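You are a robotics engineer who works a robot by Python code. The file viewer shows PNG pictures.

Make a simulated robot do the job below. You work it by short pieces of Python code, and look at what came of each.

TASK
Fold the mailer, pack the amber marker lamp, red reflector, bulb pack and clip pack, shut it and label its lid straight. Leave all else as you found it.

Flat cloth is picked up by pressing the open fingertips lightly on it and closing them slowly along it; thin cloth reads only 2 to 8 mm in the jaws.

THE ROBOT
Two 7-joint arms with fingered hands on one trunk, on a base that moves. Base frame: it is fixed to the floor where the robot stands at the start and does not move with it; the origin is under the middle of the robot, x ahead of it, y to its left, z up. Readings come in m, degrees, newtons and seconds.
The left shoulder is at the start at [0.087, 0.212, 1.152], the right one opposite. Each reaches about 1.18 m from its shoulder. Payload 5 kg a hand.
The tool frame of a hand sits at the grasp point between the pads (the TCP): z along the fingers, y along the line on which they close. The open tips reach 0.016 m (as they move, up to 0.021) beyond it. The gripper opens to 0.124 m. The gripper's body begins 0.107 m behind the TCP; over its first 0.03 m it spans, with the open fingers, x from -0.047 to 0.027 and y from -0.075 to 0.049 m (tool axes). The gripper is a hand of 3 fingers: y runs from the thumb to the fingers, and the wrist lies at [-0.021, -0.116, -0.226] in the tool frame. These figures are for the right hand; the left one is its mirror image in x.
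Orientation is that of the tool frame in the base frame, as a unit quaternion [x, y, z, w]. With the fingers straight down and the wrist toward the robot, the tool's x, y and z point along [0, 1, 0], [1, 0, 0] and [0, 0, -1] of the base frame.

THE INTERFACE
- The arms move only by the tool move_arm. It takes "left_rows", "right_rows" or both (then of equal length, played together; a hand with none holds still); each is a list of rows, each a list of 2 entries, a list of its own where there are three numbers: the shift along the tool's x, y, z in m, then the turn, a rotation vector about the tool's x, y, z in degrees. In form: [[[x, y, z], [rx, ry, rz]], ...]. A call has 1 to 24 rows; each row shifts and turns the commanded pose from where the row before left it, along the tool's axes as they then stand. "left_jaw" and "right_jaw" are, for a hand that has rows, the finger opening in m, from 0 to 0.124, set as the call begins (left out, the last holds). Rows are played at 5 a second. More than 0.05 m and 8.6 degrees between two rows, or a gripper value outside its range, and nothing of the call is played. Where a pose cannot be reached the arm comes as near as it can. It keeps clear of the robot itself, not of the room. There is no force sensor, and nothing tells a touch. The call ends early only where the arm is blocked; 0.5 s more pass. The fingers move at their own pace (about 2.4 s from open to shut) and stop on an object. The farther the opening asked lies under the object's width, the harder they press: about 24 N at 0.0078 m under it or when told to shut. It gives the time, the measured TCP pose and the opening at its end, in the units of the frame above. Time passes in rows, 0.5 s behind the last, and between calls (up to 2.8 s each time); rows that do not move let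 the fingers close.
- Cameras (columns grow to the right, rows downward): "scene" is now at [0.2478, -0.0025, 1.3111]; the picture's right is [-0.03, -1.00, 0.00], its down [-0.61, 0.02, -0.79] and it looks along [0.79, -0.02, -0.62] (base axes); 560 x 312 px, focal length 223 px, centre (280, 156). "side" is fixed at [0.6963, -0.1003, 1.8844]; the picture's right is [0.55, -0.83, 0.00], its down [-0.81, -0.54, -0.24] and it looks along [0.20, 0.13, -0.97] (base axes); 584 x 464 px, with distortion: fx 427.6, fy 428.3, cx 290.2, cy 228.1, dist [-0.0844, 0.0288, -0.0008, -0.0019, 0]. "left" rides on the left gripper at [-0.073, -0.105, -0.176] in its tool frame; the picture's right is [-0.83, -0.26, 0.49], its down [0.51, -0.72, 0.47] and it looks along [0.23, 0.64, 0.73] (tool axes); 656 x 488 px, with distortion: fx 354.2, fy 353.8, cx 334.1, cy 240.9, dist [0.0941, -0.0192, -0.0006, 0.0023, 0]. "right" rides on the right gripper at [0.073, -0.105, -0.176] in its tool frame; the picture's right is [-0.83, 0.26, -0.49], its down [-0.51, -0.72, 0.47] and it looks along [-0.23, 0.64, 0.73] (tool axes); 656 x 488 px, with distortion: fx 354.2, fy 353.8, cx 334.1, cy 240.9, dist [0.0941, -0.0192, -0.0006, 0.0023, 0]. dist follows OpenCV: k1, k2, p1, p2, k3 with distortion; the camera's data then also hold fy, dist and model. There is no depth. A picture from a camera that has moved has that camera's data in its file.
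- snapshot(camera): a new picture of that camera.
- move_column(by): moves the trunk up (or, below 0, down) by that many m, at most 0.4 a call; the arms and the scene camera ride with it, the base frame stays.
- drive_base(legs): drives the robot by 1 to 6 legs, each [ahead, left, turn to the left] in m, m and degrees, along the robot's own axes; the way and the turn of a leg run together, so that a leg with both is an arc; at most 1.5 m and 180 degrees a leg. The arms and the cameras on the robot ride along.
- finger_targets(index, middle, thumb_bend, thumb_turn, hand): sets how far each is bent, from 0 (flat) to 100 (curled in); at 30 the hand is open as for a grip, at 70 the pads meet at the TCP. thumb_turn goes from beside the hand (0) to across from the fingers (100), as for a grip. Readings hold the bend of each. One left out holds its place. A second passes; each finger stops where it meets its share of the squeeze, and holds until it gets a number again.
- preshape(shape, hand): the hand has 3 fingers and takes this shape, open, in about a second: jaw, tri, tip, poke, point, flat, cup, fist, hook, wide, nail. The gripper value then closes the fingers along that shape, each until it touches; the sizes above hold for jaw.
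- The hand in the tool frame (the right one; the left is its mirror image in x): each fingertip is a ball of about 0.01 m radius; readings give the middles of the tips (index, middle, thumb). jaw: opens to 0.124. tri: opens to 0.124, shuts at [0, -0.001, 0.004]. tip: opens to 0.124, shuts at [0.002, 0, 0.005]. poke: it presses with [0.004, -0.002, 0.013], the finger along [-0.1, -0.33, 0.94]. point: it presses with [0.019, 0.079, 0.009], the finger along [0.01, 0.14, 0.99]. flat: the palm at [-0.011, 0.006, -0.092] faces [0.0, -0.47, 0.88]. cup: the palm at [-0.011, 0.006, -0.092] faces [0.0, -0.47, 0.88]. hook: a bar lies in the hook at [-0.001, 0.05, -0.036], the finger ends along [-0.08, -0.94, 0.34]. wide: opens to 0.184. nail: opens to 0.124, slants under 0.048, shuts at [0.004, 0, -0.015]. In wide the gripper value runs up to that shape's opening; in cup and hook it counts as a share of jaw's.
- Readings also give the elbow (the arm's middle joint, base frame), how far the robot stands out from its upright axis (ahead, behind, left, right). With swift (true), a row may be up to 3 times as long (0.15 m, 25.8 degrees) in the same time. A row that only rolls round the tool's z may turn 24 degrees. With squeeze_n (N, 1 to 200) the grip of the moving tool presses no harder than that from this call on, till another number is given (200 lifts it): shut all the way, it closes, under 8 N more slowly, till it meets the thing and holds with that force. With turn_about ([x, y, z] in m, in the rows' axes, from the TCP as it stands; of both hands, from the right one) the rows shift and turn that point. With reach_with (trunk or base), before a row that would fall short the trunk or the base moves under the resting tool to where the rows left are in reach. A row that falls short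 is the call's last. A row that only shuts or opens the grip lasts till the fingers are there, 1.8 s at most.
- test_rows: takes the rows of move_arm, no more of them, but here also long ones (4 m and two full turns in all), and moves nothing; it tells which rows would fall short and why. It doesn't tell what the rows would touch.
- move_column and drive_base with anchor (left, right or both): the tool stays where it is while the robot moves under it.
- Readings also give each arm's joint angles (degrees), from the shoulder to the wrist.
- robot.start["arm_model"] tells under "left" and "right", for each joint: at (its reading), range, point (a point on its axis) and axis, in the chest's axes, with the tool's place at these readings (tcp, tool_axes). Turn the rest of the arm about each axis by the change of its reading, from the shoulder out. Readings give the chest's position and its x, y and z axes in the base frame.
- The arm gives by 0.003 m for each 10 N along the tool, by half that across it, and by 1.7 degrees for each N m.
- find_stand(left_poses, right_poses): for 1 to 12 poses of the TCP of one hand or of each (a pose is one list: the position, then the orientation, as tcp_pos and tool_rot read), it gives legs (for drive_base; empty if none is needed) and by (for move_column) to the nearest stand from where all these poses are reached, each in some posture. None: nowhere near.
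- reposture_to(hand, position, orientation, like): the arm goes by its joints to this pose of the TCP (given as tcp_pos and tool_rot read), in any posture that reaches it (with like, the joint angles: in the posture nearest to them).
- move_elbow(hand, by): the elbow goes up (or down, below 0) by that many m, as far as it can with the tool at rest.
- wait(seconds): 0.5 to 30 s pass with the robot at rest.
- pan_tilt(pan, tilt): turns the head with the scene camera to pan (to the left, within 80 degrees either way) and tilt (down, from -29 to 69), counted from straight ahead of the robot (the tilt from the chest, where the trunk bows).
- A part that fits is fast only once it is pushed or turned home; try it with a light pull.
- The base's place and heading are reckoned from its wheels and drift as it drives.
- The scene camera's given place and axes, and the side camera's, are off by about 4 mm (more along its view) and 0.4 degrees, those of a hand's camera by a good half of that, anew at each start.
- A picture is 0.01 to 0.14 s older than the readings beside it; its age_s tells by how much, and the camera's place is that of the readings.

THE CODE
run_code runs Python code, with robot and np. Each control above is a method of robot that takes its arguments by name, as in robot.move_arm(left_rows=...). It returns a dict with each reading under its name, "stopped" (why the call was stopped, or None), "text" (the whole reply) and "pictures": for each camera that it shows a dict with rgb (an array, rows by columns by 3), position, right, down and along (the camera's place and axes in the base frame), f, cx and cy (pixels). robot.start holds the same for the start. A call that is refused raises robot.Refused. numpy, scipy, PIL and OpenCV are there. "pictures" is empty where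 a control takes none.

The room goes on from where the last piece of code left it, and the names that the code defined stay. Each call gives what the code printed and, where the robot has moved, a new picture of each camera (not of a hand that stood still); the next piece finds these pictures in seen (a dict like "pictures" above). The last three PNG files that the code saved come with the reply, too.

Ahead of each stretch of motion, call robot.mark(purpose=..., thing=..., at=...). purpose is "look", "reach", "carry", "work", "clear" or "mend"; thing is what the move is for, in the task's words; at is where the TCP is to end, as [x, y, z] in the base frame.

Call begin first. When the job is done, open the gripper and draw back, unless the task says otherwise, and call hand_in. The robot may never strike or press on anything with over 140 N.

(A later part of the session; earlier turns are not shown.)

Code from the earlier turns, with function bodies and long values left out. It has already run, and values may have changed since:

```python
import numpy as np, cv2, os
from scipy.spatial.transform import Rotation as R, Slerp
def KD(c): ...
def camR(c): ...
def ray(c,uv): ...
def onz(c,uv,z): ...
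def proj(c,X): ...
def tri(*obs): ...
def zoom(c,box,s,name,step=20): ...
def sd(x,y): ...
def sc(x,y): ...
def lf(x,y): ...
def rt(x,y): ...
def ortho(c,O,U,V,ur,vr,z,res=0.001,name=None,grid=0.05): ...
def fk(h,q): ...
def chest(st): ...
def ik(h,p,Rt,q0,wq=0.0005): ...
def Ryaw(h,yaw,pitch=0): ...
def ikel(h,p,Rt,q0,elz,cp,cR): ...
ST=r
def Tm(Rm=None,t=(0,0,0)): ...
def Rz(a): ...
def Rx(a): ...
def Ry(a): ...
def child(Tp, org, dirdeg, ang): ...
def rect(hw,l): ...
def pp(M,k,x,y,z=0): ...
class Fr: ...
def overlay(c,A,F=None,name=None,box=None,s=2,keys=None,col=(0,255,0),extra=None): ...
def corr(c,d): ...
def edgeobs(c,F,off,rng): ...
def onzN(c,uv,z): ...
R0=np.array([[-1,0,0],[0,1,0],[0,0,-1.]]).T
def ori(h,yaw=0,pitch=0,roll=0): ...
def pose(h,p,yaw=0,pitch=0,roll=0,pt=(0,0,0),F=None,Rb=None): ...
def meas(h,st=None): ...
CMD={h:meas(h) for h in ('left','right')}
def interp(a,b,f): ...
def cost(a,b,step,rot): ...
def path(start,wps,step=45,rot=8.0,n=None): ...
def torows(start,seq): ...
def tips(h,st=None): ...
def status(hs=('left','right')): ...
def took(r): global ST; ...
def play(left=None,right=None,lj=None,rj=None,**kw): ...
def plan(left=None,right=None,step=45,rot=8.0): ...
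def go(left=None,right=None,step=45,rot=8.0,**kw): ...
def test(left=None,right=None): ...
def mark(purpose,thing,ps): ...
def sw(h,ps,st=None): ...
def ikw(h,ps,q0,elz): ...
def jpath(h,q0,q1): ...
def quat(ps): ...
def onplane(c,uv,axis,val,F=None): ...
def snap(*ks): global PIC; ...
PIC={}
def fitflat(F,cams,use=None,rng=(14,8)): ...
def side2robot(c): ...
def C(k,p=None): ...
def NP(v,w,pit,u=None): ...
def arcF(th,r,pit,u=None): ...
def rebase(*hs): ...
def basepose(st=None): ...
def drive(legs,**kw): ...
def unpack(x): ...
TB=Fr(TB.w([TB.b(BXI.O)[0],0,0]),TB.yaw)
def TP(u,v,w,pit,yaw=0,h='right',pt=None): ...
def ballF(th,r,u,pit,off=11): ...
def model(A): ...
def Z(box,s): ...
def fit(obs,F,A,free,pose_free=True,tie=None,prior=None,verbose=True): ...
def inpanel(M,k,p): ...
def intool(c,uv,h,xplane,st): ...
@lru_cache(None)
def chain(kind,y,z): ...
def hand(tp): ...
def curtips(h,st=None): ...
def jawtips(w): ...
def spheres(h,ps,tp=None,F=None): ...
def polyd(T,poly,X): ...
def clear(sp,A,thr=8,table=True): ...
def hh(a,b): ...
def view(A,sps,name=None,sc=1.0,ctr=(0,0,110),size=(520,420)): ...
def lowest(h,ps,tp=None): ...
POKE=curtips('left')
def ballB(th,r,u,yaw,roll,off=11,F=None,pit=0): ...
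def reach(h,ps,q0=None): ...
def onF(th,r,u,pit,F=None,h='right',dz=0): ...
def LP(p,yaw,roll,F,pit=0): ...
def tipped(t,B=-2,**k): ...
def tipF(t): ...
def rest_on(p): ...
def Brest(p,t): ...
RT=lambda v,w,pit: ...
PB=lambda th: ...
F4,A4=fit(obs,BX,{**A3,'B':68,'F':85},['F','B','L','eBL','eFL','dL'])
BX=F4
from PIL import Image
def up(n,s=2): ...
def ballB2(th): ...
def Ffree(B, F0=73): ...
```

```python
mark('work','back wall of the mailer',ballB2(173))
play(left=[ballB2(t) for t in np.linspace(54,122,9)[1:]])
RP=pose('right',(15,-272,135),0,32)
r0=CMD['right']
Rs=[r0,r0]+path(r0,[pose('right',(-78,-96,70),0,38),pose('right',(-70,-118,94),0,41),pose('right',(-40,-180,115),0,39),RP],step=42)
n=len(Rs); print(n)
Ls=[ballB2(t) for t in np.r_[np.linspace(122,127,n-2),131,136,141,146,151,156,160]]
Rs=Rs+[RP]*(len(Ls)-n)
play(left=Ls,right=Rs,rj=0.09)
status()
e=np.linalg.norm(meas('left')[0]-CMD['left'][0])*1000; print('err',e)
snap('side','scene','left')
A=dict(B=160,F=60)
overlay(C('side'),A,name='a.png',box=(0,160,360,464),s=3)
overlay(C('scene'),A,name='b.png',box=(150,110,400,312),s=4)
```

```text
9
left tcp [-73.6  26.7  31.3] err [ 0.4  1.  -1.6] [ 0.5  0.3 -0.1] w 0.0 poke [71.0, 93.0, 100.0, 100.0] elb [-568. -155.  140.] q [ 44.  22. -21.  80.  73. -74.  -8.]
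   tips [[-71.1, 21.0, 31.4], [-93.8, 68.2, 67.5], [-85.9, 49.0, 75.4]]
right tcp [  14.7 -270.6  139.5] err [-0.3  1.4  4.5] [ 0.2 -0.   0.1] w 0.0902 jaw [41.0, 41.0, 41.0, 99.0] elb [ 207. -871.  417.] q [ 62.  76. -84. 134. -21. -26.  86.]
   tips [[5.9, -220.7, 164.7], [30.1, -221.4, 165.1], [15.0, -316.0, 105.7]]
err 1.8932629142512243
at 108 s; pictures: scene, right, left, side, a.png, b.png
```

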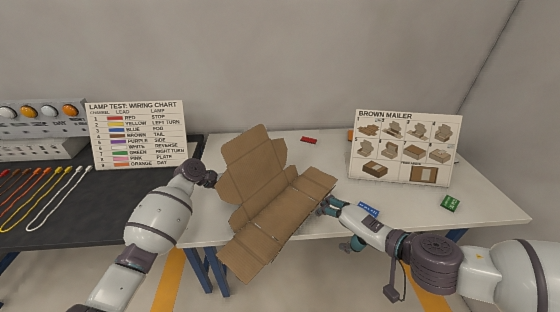

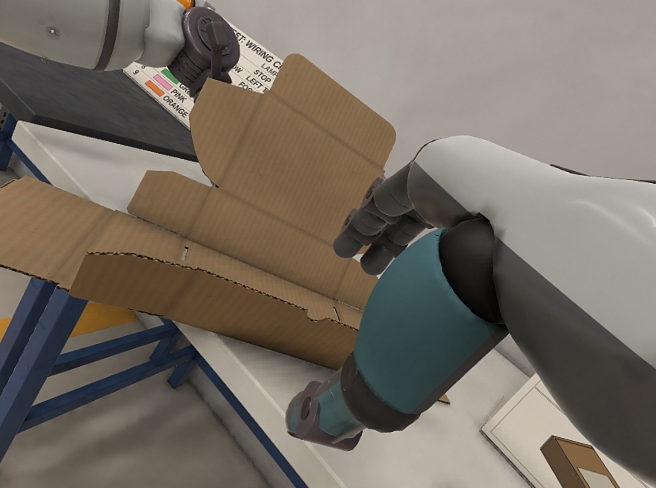

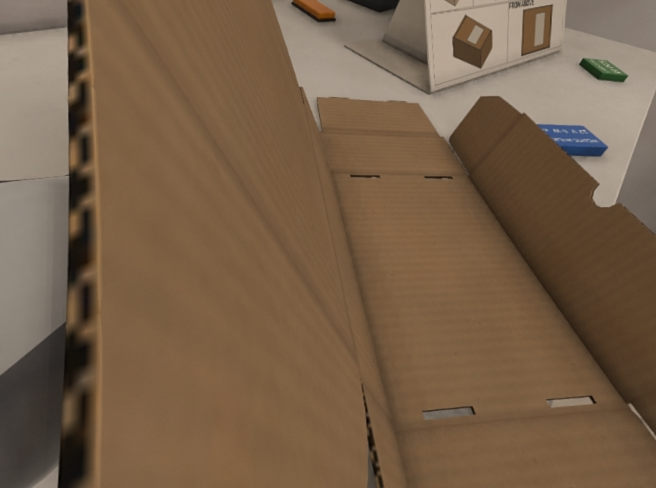

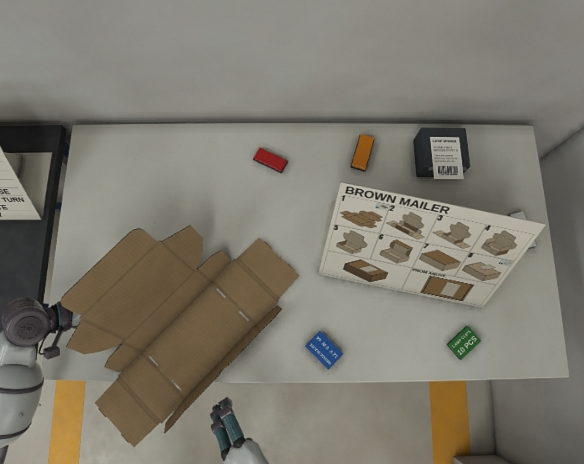

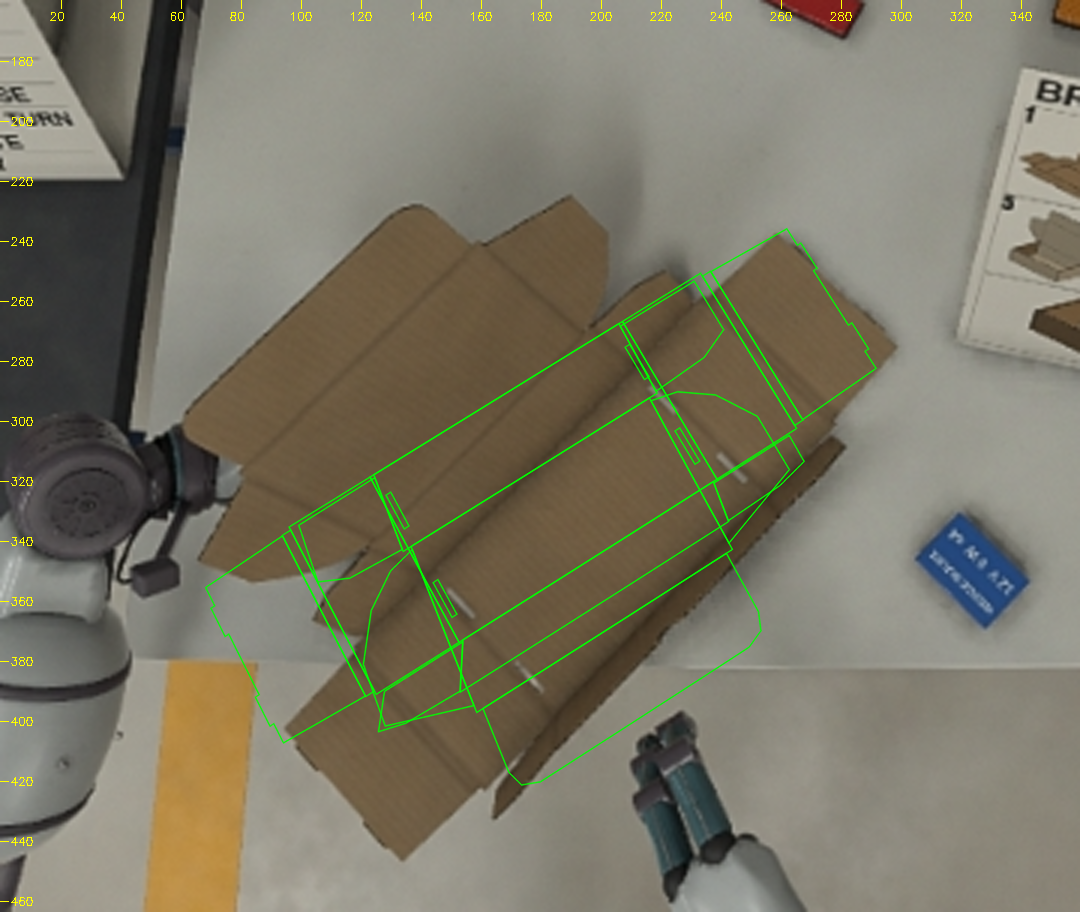

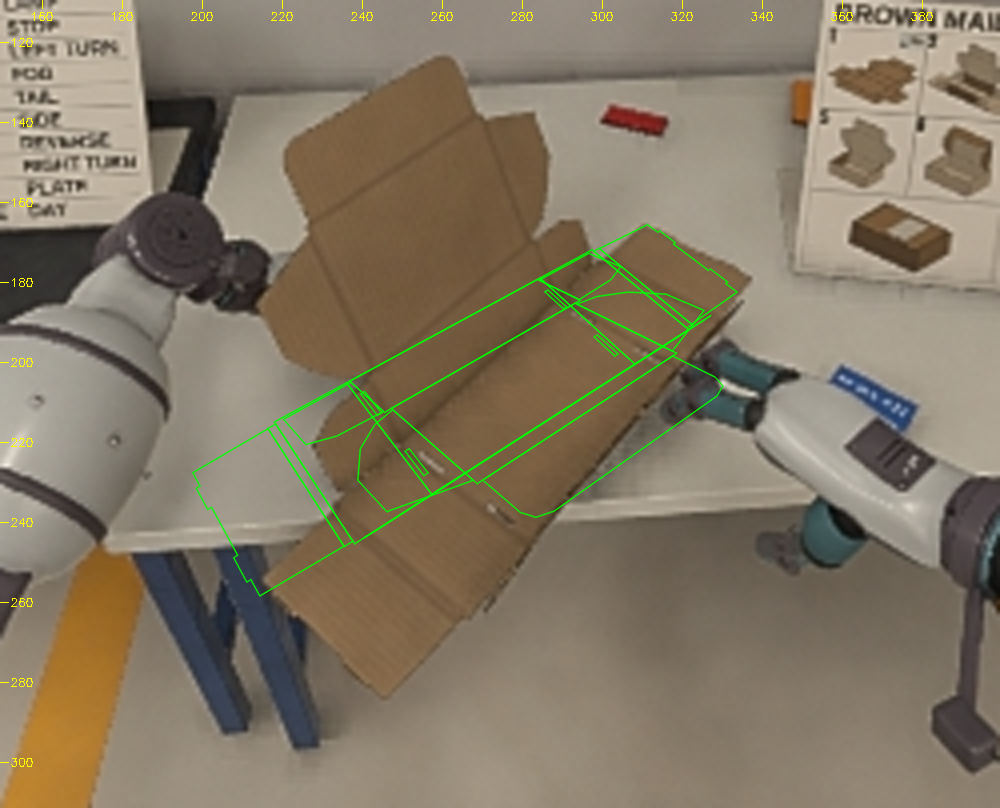

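```python
snap()
zs=Z((0,160,360,464),3); zc=Z((150,110,400,312),4)
cs,cc,cl,cr=C('side'),C('scene'),C('left'),C('right')
obs=[(cs,zs(403,860),'iL',(-70.5,73.7)),(cs,zs(286,733),'iL',(70.5,73.7)),(cs,zs(897,348),'iR',(70.5,73.7)),(cs,zs(780,234),'iR',(-70.5,73.7)),
(cs,zs(461,602),'base',(-114,41)),(cs,zs(530,676),'base',(-114,-41)),(cs,zs(663,399),'base',(114,41)),(cs,zs(732,467),'base',(114,-41)),
(cs,zs(571,196),'dR',(-119,66.7)),(cs,zs(198,559),'dL',(119,66.7)),(cs,zs(494,819),'eFL',(-59,72)),(cs,zs(845,445),'eFR',(59,72)),(cs,zs(313,619),'eBL',(59,72)),(cs,zs(668,271),'eBR',(-59,72)),
(cc,zc(386,697),'iL',(-70.5,73.7)),(cc,zc(751,279),'iR',(70.5,73.7)),(cc,zc(535,113),'dR',(-119,66.7)),(cc,zc(258,308),'dL',(119,66.7)),
(cl,(448,413),'base',(-114,41)),(cl,(572,402),'base',(-114,-41)),(cl,(365,176),'base',(114,41)),(cl,(438,178),'base',(114,-41)),(cr,(88,252),'eFL',(-59,72)),(cr,(146,171),'eBL',(59,72)),(cr,(207,79),'dL',(119,66.7))]
F5,A5=fit(obs,Fr(BX.O+BX.R@np.array([0,-0.05,0]),BX.yaw+13),dict(F=72,B=58),['F','B','L','eFL','eFR','eBL','eBR','dL','dR','oL'])
print('table',TB.b(F5.O).round(0),F5.yaw-TB.yaw)
BXprev=BX; BX=F5
status()
print(clear(spheres('left',meas('left')),A5,25))
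overlay(cs,A5,name='a.png',box=(0,160,360,464),s=3)
overlay(cr,A5,name='b.png',s=2)
```

```text
dpose [ 12.1 -18.1   0.7] {'F': 77.7, 'B': 60.1, 'L': 8.0, 'eFL': -9.1, 'eFR': -5.7, 'eBL': 0.5, 'eBR': 4.0, 'dL': -0.7, 'dR': -0.1, 'oL': 0.9} res [0.9 1.3 0.5 0.7 0.5 0.7 0.2 0.8 0.4 0.2 0.2 0.3 0.2 0.6 0.7 0.5 1.1 0.7 0.7 1.7 0.7 0.1 0.2 0.9 0.7]
table [ 36. 103.   0.] 46.27868911684001
left tcp [-65.1 110.2  31.3] err [ 0.6  0.8 -1.6] [ 0.6  0.2 -0.1] w 0.0 poke [71.0, 93.0, 100.0, 100.0] elb [-589.   51.  140.] q [ 44.  22. -21.  80.  73. -74.  -8.]
   tips [[-64.1, 104.1, 31.4], [-74.9, 155.3, 67.5], [-71.8, 134.8, 75.4]]
right tcp [ -50.  -199.5  139.5] err [0.  1.4 4.5] [ 0.2 -0.1  0.1] w 0.0902 jaw [41.0, 41.0, 41.0, 99.0] elb [  -6. -828.  417.] q [ 62.  76. -84. 134. -21. -26.  86.]
   tips [[-46.6, -149.0, 164.7], [-23.3, -155.4, 165.1], [-60.4, -243.7, 105.7]]
[(-5, 'B', 'th2'), (-5, 'L', 'th2'), (-3, 'B', 'idx3'), (-3, 'B', 'th3'), (-3, 'L', 'th3'), (-2, 'B', 'idx2'), (-2, 'dL', 'th1'), (-1, 'L', 'idx2'), (-1, 'dL', 'th2'), (1, 'L', 'idx1'), (1, 'L', 'th1'), (4, 'B', 'idx1'), (8, 'eBL', 'th2'), (9, 'B', 'th1'), (9, 'L', 'idx3'), (11, 'eBL', 'th1'), (13, 'L', 'palm'), (13, 'dL', 'th3'), (19, 'dL', 'cam'), (19, 'dL', 'palm'), (19, 'eBL', 'th3'), (22, 'B', 'mid2'), (22, 'L', 'mid2'), (23, 'B', 'mid3'), (23, 'L', 'mid3'), (24, 'table', 'idx3'), (25, 'B', 'mid1'), (25, 'L', 'mid1')]
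at 108 s; pictures: a.png, b.png
```

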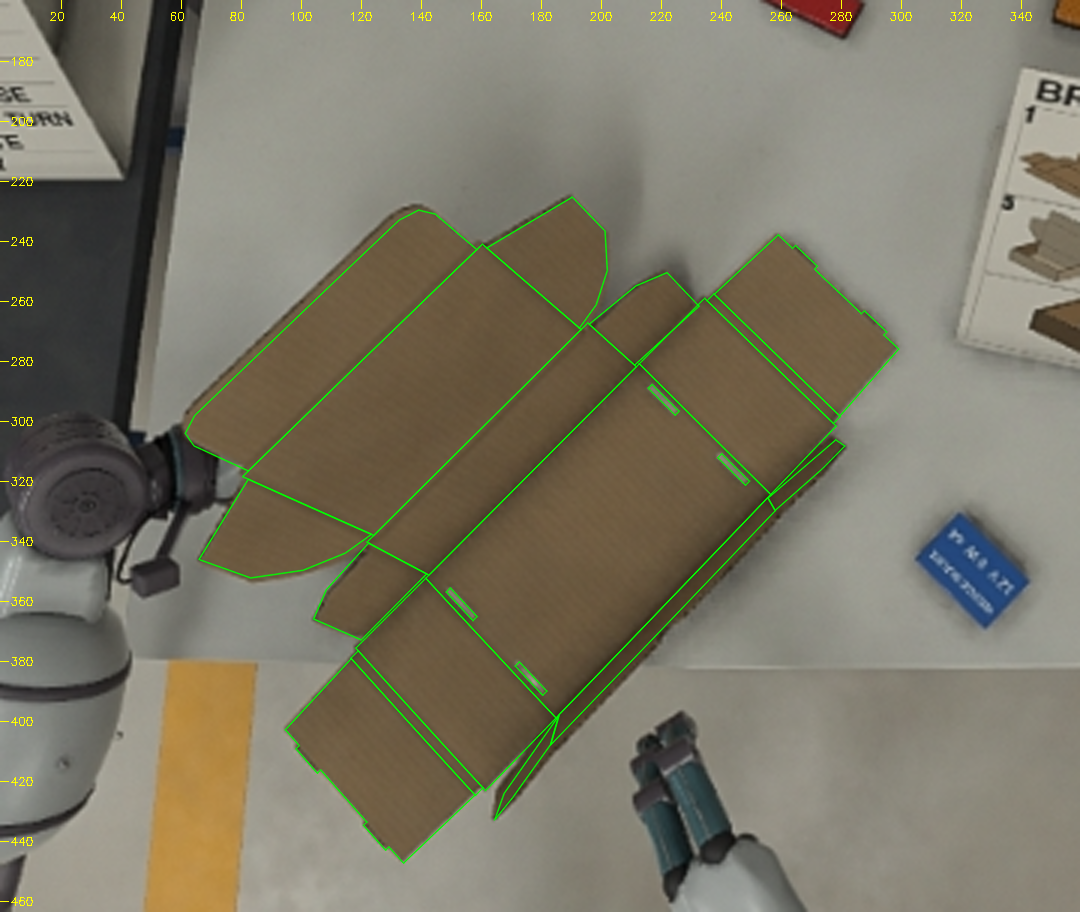

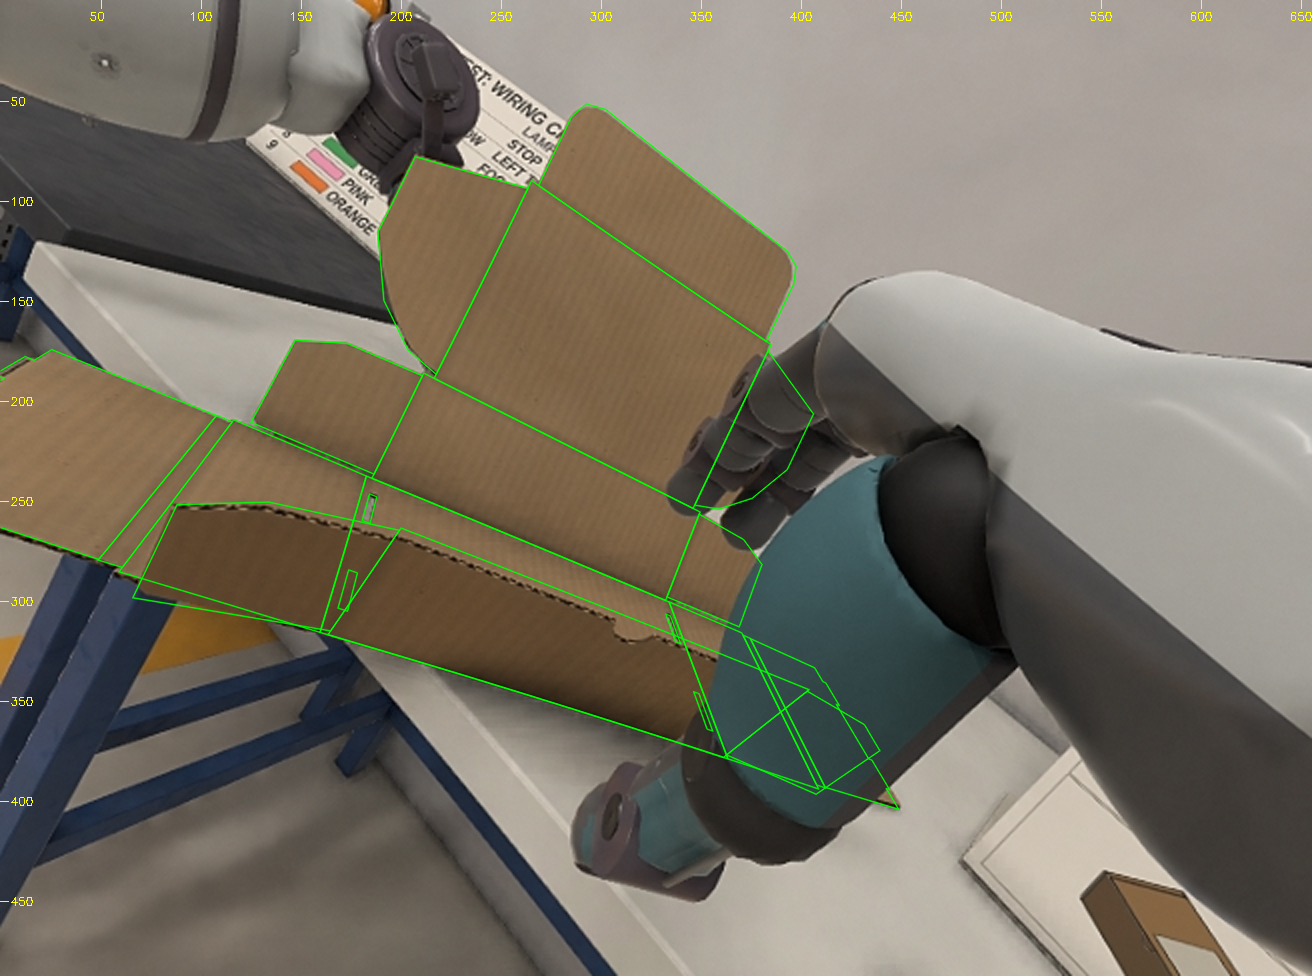

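```python
def tabclear(sp,F=None):
    F=F or BX; X=TB.b(F.w(sp[0])); r=sp[1]
    # slab: u>-345, v>0, w in [-32,-2]
    d=np.linalg.norm(np.c_[np.maximum(-345-X[:,0],0),np.maximum(-X[:,1],0),np.maximum(np.maximum(X[:,2]+2,-32-X[:,2]),0)],axis=1)-r
    i=d.argmin(); return round(float(d[i])),str(sp[2][i])
def clr(h,ps,A,tp=None,thr=10):
    sp=spheres(h,ps,tp); return clear(sp,A,thr,table=False),tabclear(sp)
def Ffree(B,L=8,F0=77):
    t=np.radians(B); H=np.array([77+76.5*np.cos(t),76.5*np.sin(t)]); a=np.radians(B+L); nrm=np.array([-np.sin(a),np.cos(a)])
    for F in np.arange(F0,-20,-1.):
        p=np.array([-77-76*np.cos(np.radians(F)),76*np.sin(np.radians(F))])
        if (p-H)@nrm>=2: return F
    return 0
UB=-85
def ballB3(th):
    r=np.interp(th,[52,90,145,175],[64,66,66,66]); yaw=np.interp(th,[52,145],[72,78]); rl=np.interp(th,[52,90,115,145,175],[70,64,56,45,36])
    return ballB(th,r,UB,yaw,rl,F=BX)
JI=np.array([8.5,10,5.])
def stopR(F,w,gap=1):
    f=np.radians(F); v=-77-(w+1)/np.tan(f)-(11+gap)/np.sin(f) if F>25 else -112
    return pose('right',(UB-3,v,w),-95,0,100,pt=JI)
TJ0=jawtips(0)
for th in (62,90,125,140,150,156,162,168,172):
    F=Ffree(th); A=dict(B=th,L=8,F=F,eFL=-8)
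    w=np.interp(F,[10,25,45,77],[-10,-2,8,12]); pr=stopR(F,w); pl=ballB3(th)
    print(th,F,BX.b(pr[0]).round(0),'L',clr('left',pl,A,POKE),'R',clr('right',pr,A,TJ0),hh(spheres('left',pl,POKE),spheres('right',pr,TJ0)))
print(reach('right',stopR(77,12)),sw('right',stopR(77,12)),reach('left',ballB3(62)),reach('left',ballB3(172)))
A=dict(B=162,L=8,F=Ffree(162)); view(A,[spheres('left',ballB3(162),POKE),spheres('right',stopR(A['F'],6),TJ0)],'a.png',sc=0.8,ctr=(-60,-60,60))
```

```text
62 77.0 [-98. -95.   3.] L ([(1, 'B', 'idx3'), (6, 'L', 'idx3')], (41, 'mid1')) R ([(1, 'F', 'idx3'), (2, 'F', 'th3'), (4, 'base', 'th3'), (5, 'F', 'mid3'), (5, 'base', 'mid3'), (5, 'eFL', 'th3'), (9, 'oL', 'th3'), (10, 'base', 'idx3')], (12, 'mid3')) (194, 'idx3', 'idx3')
90 77.0 [-98. -95.   3.] L ([(1, 'B', 'idx3'), (5, 'L', 'idx3')], (58, 'idx3')) R ([(1, 'F', 'idx3'), (2, 'F', 'th3'), (4, 'base', 'th3'), (5, 'F', 'mid3'), (5, 'base', 'mid3'), (5, 'eFL', 'th3'), (9, 'oL', 'th3'), (10, 'base', 'idx3')], (12, 'mid3')) (169, 'idx3', 'idx3')
125 77.0 [-98. -95.   3.] L ([(1, 'B', 'idx3'), (5, 'L', 'idx3')], (52, 'idx3')) R ([(1, 'F', 'idx3'), (2, 'F', 'th3'), (4, 'base', 'th3'), (5, 'F', 'mid3'), (5, 'base', 'mid3'), (5, 'eFL', 'th3'), (9, 'oL', 'th3'), (10, 'base', 'idx3')], (12, 'mid3')) (129, 'idx3', 'idx3')
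140 77.0 [-98. -95.   3.] L ([(1, 'B', 'idx3'), (5, 'L', 'idx3')], (42, 'idx3')) R ([(1, 'F', 'idx3'), (2, 'F', 'th3'), (4, 'base', 'th3'), (5, 'F', 'mid3'), (5, 'base', 'mid3'), (5, 'eFL', 'th3'), (9, 'oL', 'th3'), (10, 'base', 'idx3')], (12, 'mid3')) (113, 'idx3', 'idx3')
150 77.0 [-98. -95.   3.] L ([(1, 'B', 'idx3'), (5, 'L', 'idx3')], (34, 'idx3')) R ([(1, 'F', 'idx3'), (2, 'F', 'th3'), (4, 'base', 'th3'), (5, 'F', 'mid3'), (5, 'base', 'mid3'), (5, 'eFL', 'th3'), (9, 'oL', 'th3'), (10, 'base', 'idx3')], (12, 'mid3')) (103, 'idx3', 'idx3')
156 58.0 [ -98. -100.    0.] L ([(1, 'B', 'idx3'), (5, 'L', 'idx3')], (29, 'idx3')) R ([(2, 'F', 'idx3'), (5, 'F', 'th3'), (7, 'eFL', 'th3'), (9, 'base', 'th3')], (15, 'mid3')) (103, 'idx3', 'idx3')
162 37.0 [ -98. -106.   -5.] L ([(1, 'B', 'idx3'), (5, 'L', 'idx3')], (23, 'idx3')) R ([(1, 'F', 'idx3'), (7, 'F', 'th3'), (10, 'eFL', 'th3')], (19, 'mid3')) (105, 'idx3', 'idx3')
168 18.0 [ -98. -115.  -15.] L ([(1, 'B', 'idx3'), (5, 'L', 'idx3')], (16, 'idx3')) R ([(5, 'F', 'idx3')], (25, 'mid3')) (111, 'idx3', 'idx3')
172 6.0 [ -98. -115.  -19.] L ([(1, 'B', 'idx3'), (5, 'L', 'idx3'), (10, 'base', 'idx3')], (12, 'idx3')) R ([(2, 'F', 'idx3'), (5, 'F', 'idx2'), (9, 'L', 'idx3'), (9, 'eFL', 'th2')], (25, 'mid3')) (110, 'idx3', 'idx3')
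(array([ -5.,   1., -12., 100.,  12.,  19.,  81.]), 0, 0, array([ 160., -697.,   58.])) 0.6487674621421246 (array([ 38.,  18.,  -8.,  74.,  91., -74.,  -3.]), 0, 0, array([-390., -326.,  111.])) (array([ 33.,  21., -21.,  97.,  62., -69.,   6.]), 0, 0, array([-408., -362.,  100.]))
at 108 s; pictures: a.png
```

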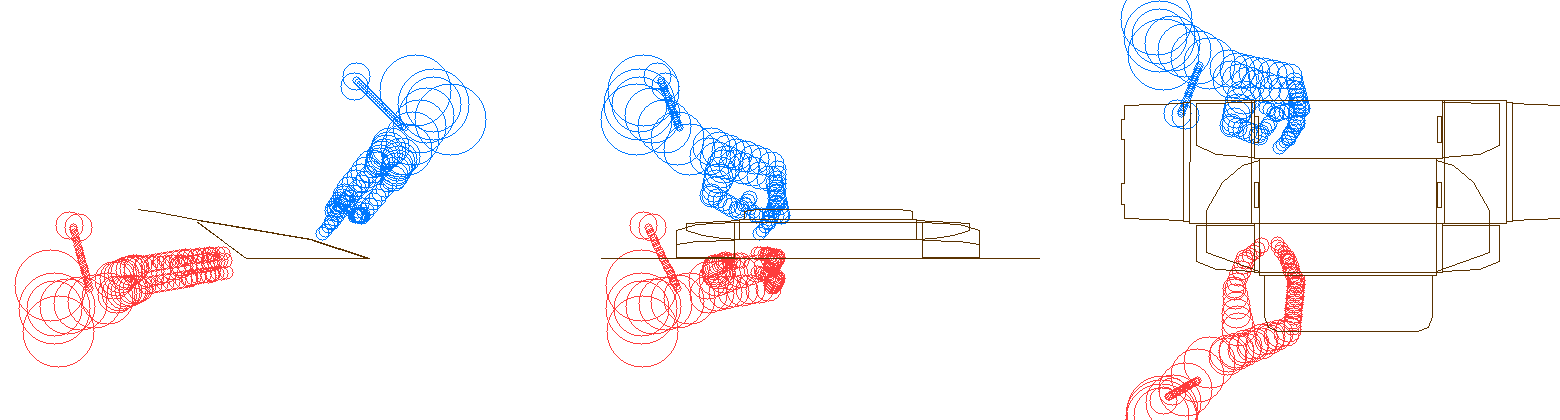

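```python
rebase('right')
S0=stopR(77,12); Sa=(S0[0]+BX.R@np.array([-2,-45,8])/1000,S0[1])
Rs=path(CMD['right'],[Sa,S0],step=30,rot=8.2); n=len(Rs)
Ls=[CMD['left']]*(n-5)+path(CMD['left'],[ballB3(64)],n=5)
A=dict(B=60,L=8,F=77,eFL=-8)
for i,p in enumerate(Rs): print(i,clr('right',p,A,jawtips(max(0,0.09-0.0104*i)),8))
ths=[72,81,90,99,108,117,125,132,138,143,147,150,153,156,159,162,165,168,170,171.5]
Ls+=[ballB3(t) for t in ths]
for t in ths:
    F=Ffree(t); Rs.append(stopR(F,np.interp(F,[5,10,25,45,77],[-16,-13,-3,8,12]),gap=1 if F>76 else 3))
test(Ls[:24],Rs[:24])
print(len(Ls),len(Rs),max(cost(Ls[i],Ls[i+1],50,8.6) for i in range(len(Ls)-1)))
```

```text
0 ([], (137, 'th3'))
1 ([], (129, 'th3'))
2 ([], (122, 'th3'))
3 ([], (111, 'mid3'))
4 ([], (98, 'mid3'))
5 ([], (86, 'mid3'))
6 ([], (75, 'mid3'))
7 ([], (66, 'mid3'))
8 ([], (59, 'mid3'))
9 ([], (54, 'mid3'))
10 ([], (49, 'mid3'))
11 ([], (46, 'mid3'))
12 ([], (44, 'mid3'))
13 ([], (32, 'mid3'))
14 ([(1, 'F', 'idx3'), (2, 'F', 'th3'), (4, 'base', 'th3'), (5, 'F', 'mid3'), (5, 'base', 'mid3'), (5, 'eFL', 'th3')], (12, 'mid3'))
every row is in reach
left fingertips at the last pose, as now bent (base frame): [[0.485, 0.129, 0.873], [0.476, 0.186, 0.901], [0.478, 0.166, 0.912]]
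right fingertips at the last pose, as now bent (base frame): [[0.504, -0.01, 0.831], [0.505, -0.006, 0.806], [0.397, 0.018, 0.822]]
35 35 0.7114959507202453
at 108 s; pictures: scene, side
```

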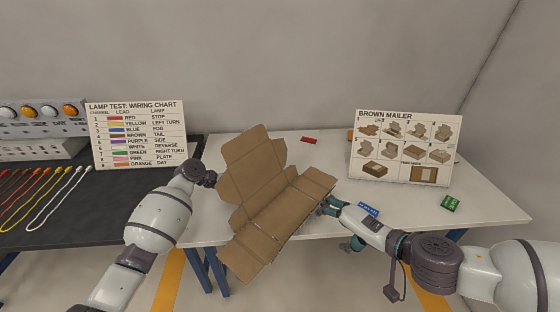

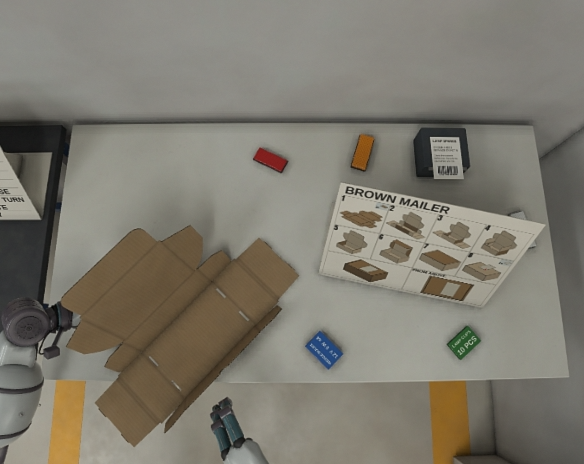

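```python
mark('mend','mailer: stop at the front crease, back wall creased further',S0)
play(left=Ls[:n],right=Rs[:n],rj=0.0)
mark('work','back wall of the mailer',ballB3(171.5))
k=n+ths.index(147)+1
play(left=Ls[n:k],right=Rs[n:k])
status(); snap()
A=dict(B=147,L=8,F=77,eFL=-8)
overlay(C('side'),A,name='a.png',box=(0,160,360,464),s=3)
overlay(C('right'),A,name='b.png',s=2)
```

```text
left tcp [-86.8  39.4  48.3] err [1.4 6.  3. ] [ 0.4 -0.4  0. ] w 0.0 poke [71.0, 93.0, 100.0, 100.0] elb [-638.   15.  109.] q [ 35.  22. -19.  94.  71. -70.   5.]
   tips [[-85.4, 33.6, 48.2], [-102.2, 86.2, 80.1], [-97.2, 66.8, 89.9]]
right tcp [-100.6  -98.5   -2.6] err [-2.3 -3.6 -5.4] [-0.2  0.   0.4] w 0.0004 jaw [71.0, 71.0, 68.0, 100.0] elb [-403. -695.   60.] q [ -1.  14. -24.  99.  51.  27.  51.]
   tips [[-98.3, -96.7, 7.1], [-95.5, -92.6, -16.9], [-112.0, -96.1, -2.2]]
at 118 s; pictures: scene, right, left, side, a.png, b.png
```

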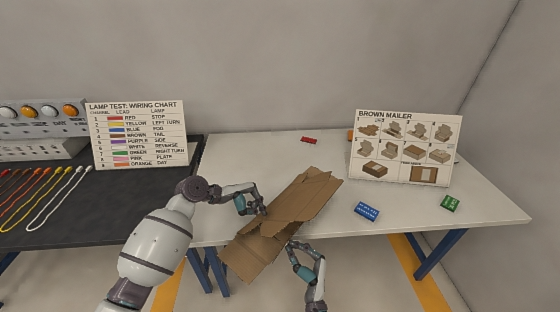

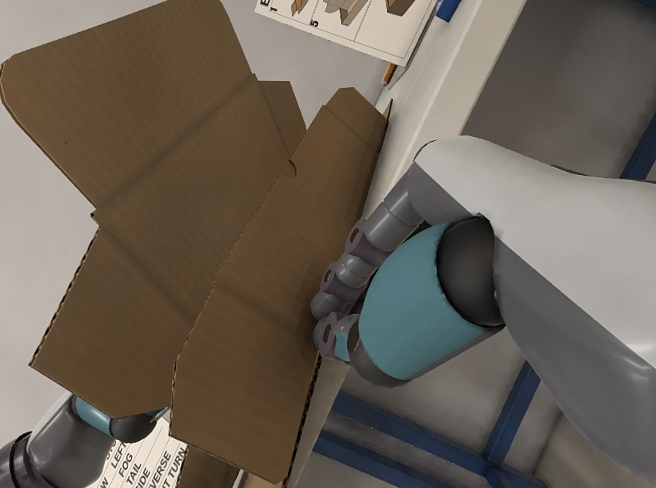

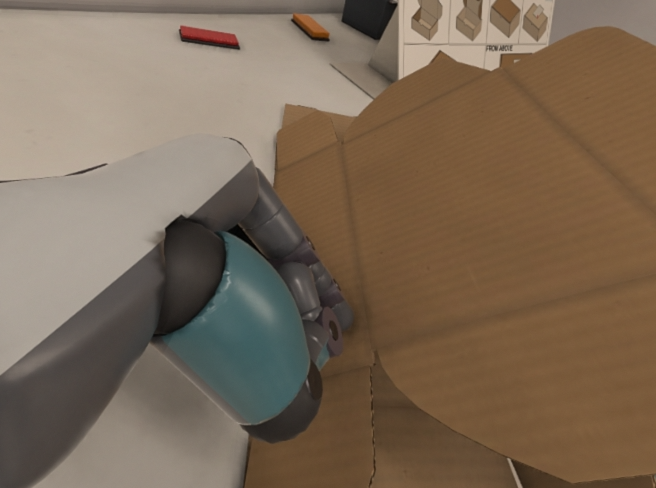

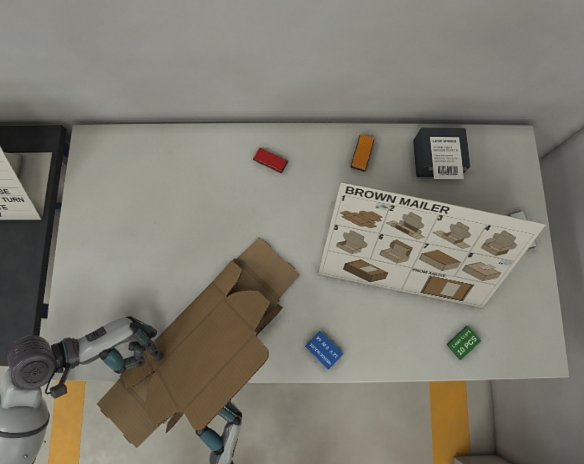

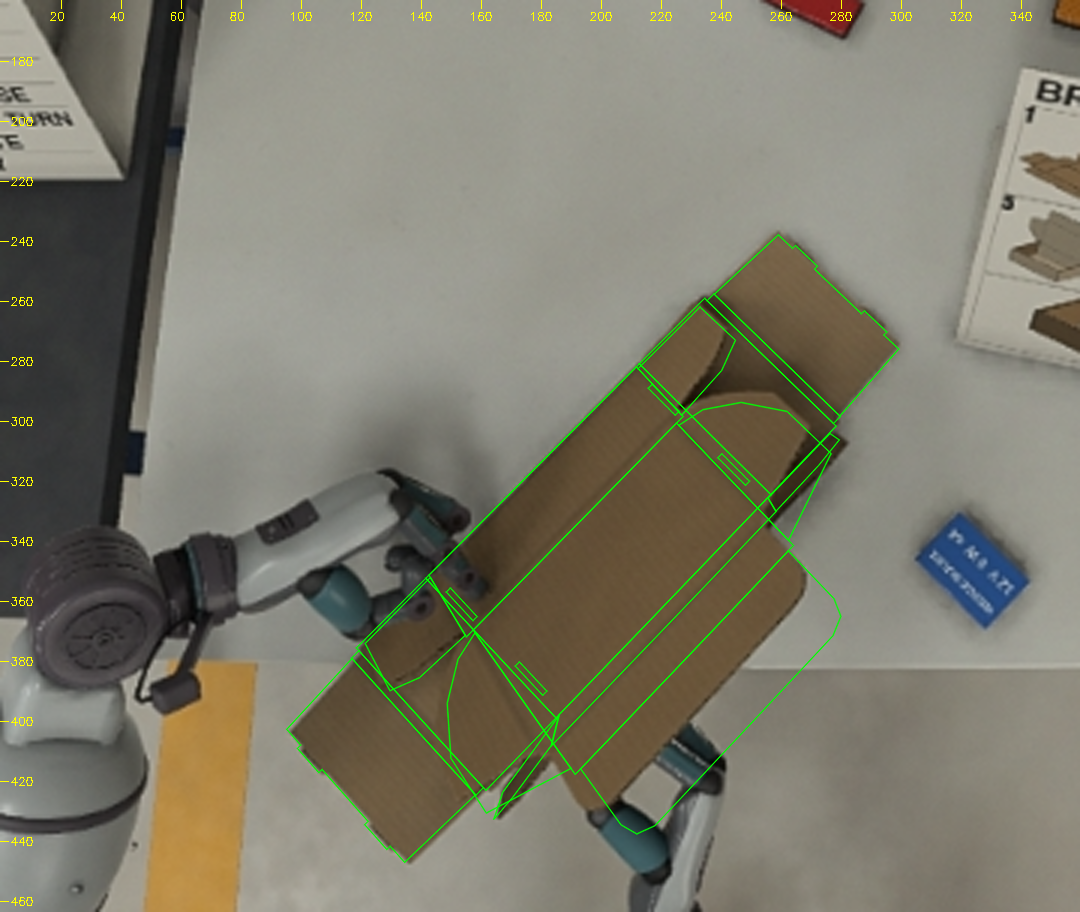

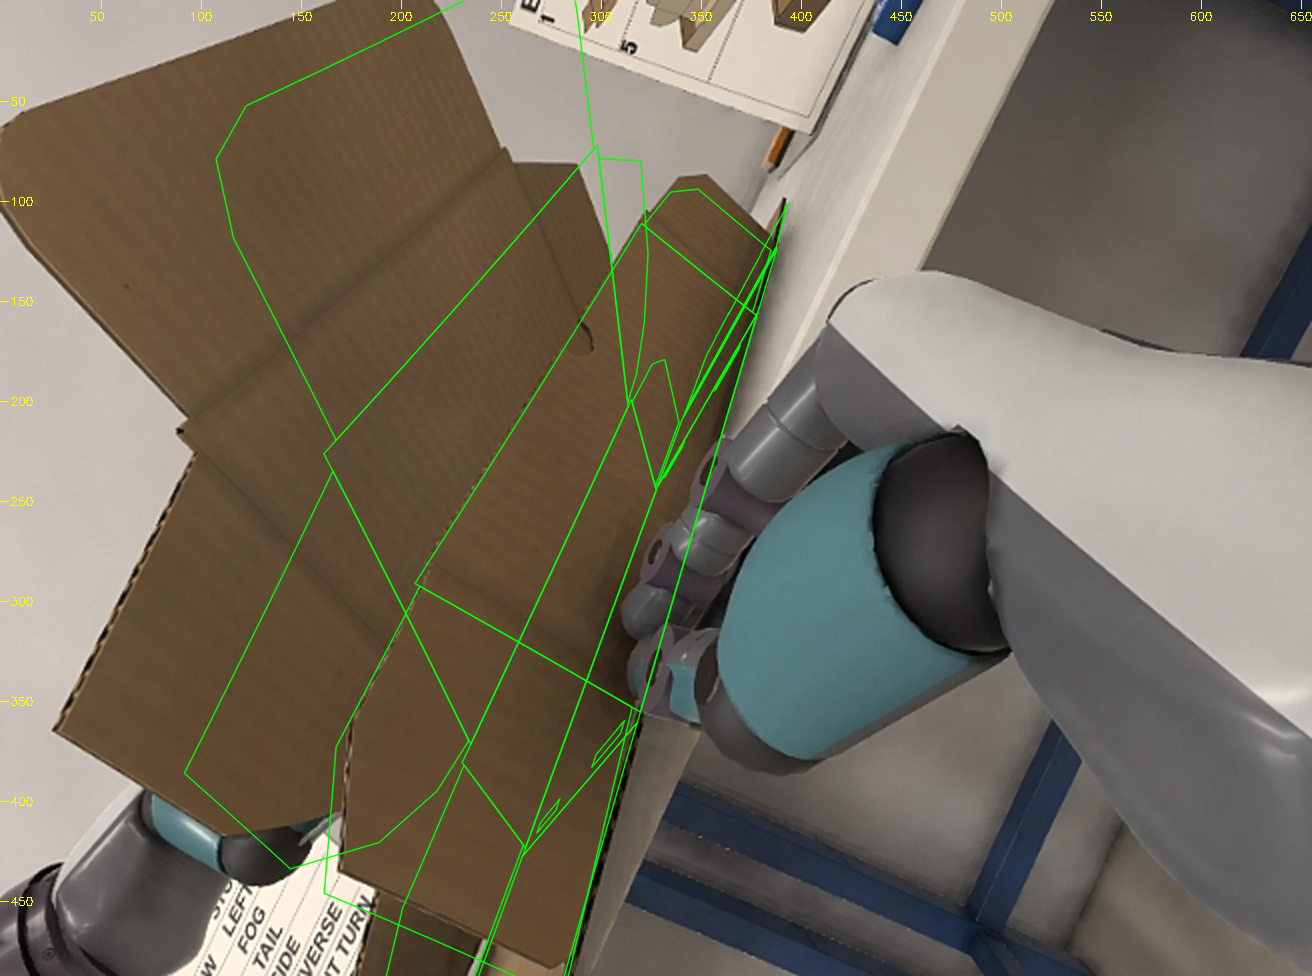

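```python
cs,cc,cl,cr=C('side'),C('scene'),C('left'),C('right')
zs=Z((0,160,360,464),3); zr=Z((0,0,656,488),2)
obs=[(cs,zs(406,862),'iL',(-70.5,73.7)),(cs,zs(289,733),'iL',(70.5,73.7)),(cs,zs(898,348),'iR',(70.5,73.7)),(cs,zs(780,234),'iR',(-70.5,73.7)),
(cs,zs(497,819),'eFL',(-59,72)),(cs,zs(847,442),'eFR',(59,72)),(cr,zr(340,870),'eFL',(-59,72)),(cr,zr(707,175),'eFR',(59,72)),
(cr,zr(55,730),'dL',(119,66.7)),(cr,zr(578,164),'dR',(-119,66.7)),(cr,zr(179,431),'L',(-110.3,148.8)),(cr,zr(505,149),'L',(110.3,148.8)),(cl,(441,51),'dR',(-119,66.7)),(cl,(285,105),'iR',(-70.5,73.7)),(cl,(376,352),'L',(-110.3,0)),(cl,(342,141),'L',(110.3,0))]
F6,A6=fit(obs,BX,dict(F=77,B=140,eFL=-8,eFR=-6),['F','B','L','eFL','eFR'])
overlay(cr,A6,F6,name='b.png',s=2); overlay(cl,A6,F6,name='a.png',s=2)
M=model(A6); print(inpanel(M,'B',F6.b(BX.w(tips('left')[0]))), inpanel(M,'F',F6.b(BX.w(tips('right')[0]))))
print(ST['text'])
```

```text
dpose [ 3.1 -2.8  0.5] {'F': 67.9, 'B': 142.0, 'L': -3.0, 'eFL': -0.2, 'eFR': 2.7} res [2.1 1.4 1.4 0.5 1.1 0.6 0.5 0.4 1.2 0.2 0.6 0.9 3.1 0.3 0.9 3. ]
[-88.1972  61.7281 -14.2249] [102.2274  13.5221 -11.8394]
time_s: 118.0
left_tcp_pos: [0.484, 0.1329, 0.871]
left_tool_rot: [0.642, 0.669, -0.257, 0.274]
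left_width: 0.0
left_shape: poke
left_bend: [71.0, 93.0, 100.0, 100.0]
left_fingertips: [[-0.0042, 0.0002, 0.0042], [0.013, -0.005, -0.057], [-0.0081, -0.0041, -0.0501]]
left_joint angles: [34.9, 22.1, -18.9, 93.9, 70.6, -69.6, 4.6]
left_elbow: [-0.0635, 0.1995, 0.9318]
right_tcp_pos: [0.4477, -0.0008, 0.8201]
right_tool_rot: [0.508, 0.396, 0.603, -0.47]
right_width: 0.0004
right_shape: jaw
right_bend: [71.0, 71.0, 68.0, 100.0]
right_fingertips: [[0.0092, 0.0021, 0.0036], [-0.0152, 0.0046, 0.0038], [0.0001, -0.0116, 0.0015]]
right_joint angles: [-1.0, 13.7, -24.4, 99.1, 50.8, 26.7, 51.1]
right_elbow: [0.051, -0.5391, 0.8822]
left joints allow a turn about the tool's z of: [160.0, -170.0]
right joints allow a turn about the tool's z of: [20.0, -240.0]
trunk travel left (down, up): [-0.525, 0.038]
robot x, y, heading: [-0.0537, -0.2442, 31.1]
stands out: [0.743, 0.26, 0.467, 0.393]
chest position: [-0.042, -0.2329, 1.3469]
chest axes: [[0.8275, 0.4967, -0.2618], [-0.5147, 0.8574, -0.0002], [0.2244, 0.1349, 0.9651]]
head pan, tilt: [-1.6, 38.0]
at 118 s; pictures: b.png, a.png
```

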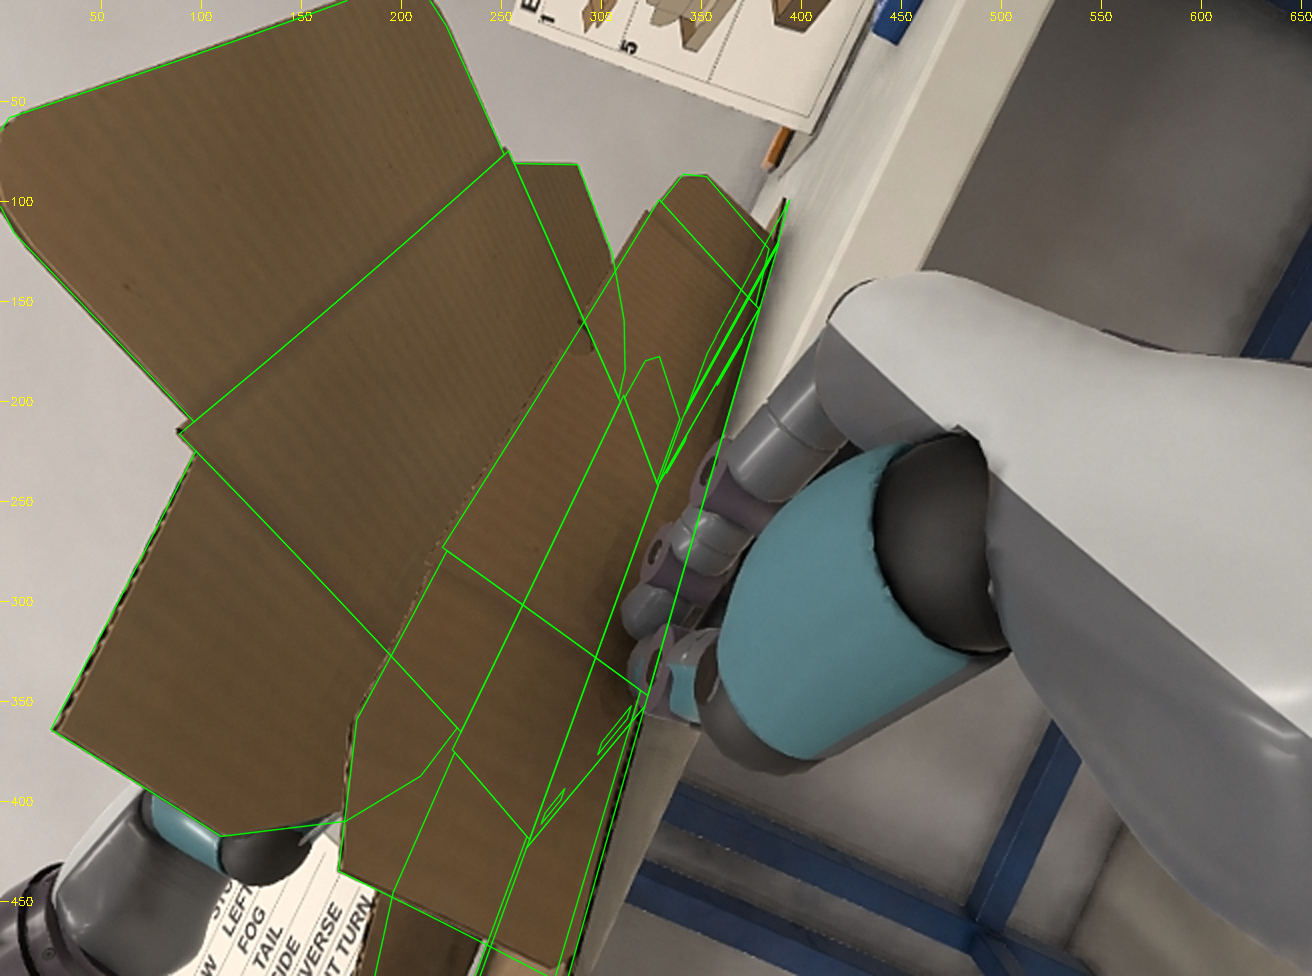

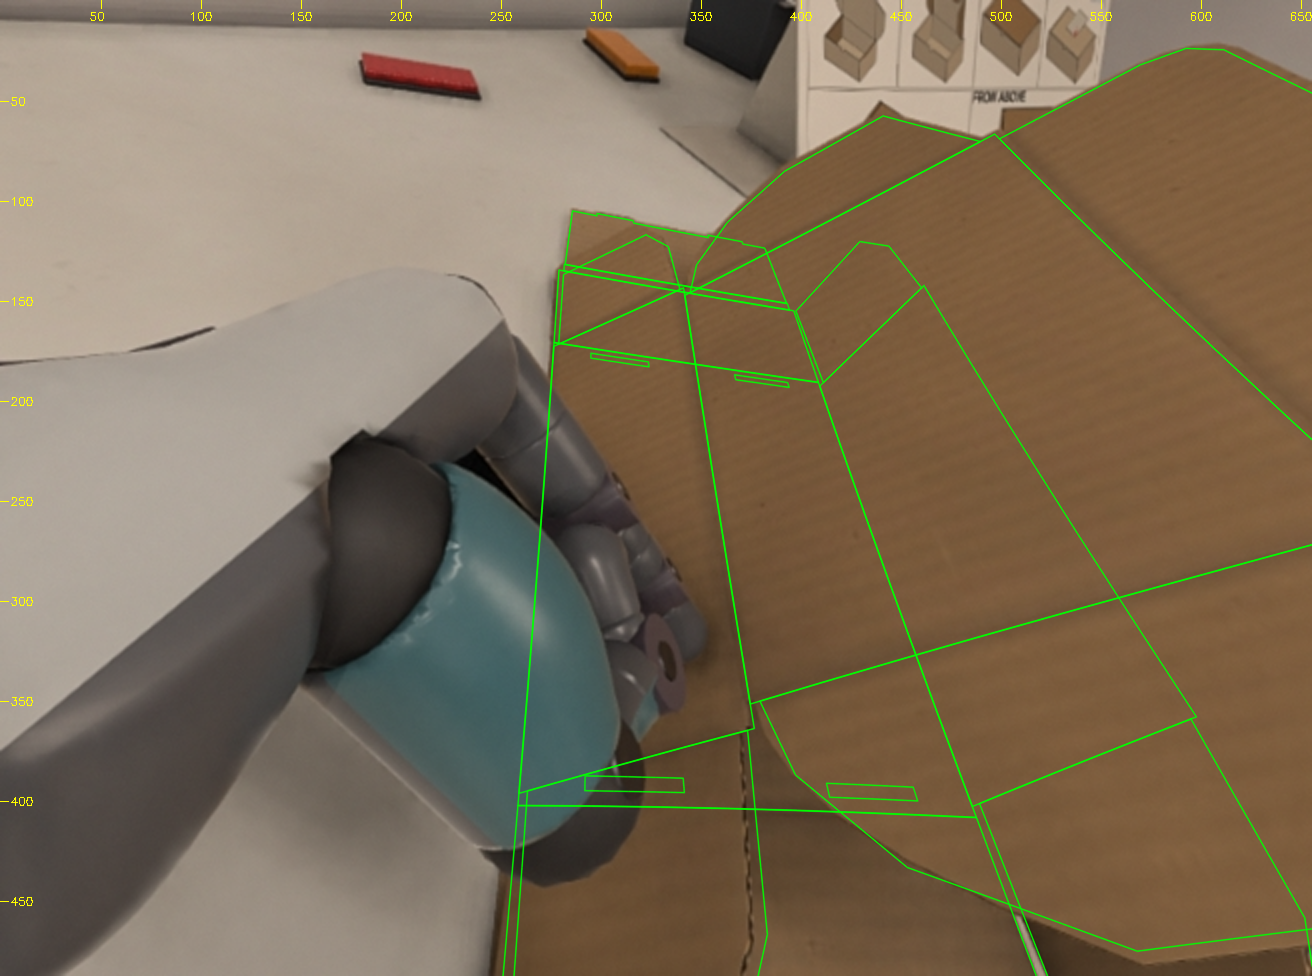

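```python
def lidang(F=None):
    snap('right'); return PIC['right']['rgb']
im0=PIC['right']['rgb'].copy(); t0=tips('left')[0]
play(left=[ballB3(149.5),ballB3(152)])
status(); snap()
t1=tips('left')[0]; print(t0,t1)
im1=PIC['right']['rgb']
Image.fromarray(np.hstack([im0,im1])).save('a.png')
```

```text
left tcp [-86.5  34.9  43.6] err [1.8 5.4 2.6] [ 0.7 -0.3  0.4] w 0.0 poke [72.0, 93.0, 100.0, 100.0] elb [-640.   12.  107.] q [ 35.  22. -20.  95.  68. -69.   5.]
   tips [[-87.4, 28.9, 45.4], [-101.9, 80.7, 77.0], [-96.8, 61.1, 86.1]]
right tcp [-100.6  -98.8   -2.7] err [-2.3 -3.9 -5.5] [-0.2  0.   0.4] w 0.0005 jaw [71.0, 71.0, 68.0, 100.0] elb [-403. -695.   60.] q [ -1.  14. -24.  99.  51.  27.  51.]
   tips [[-98.3, -97.0, 7.0], [-95.5, -92.9, -17.0], [-112.0, -96.4, -2.3]]
[-85.3816  33.5867  48.2093] [-87.4322  28.9281  45.3667]
at 121 s; pictures: scene, left, side, a.png
```

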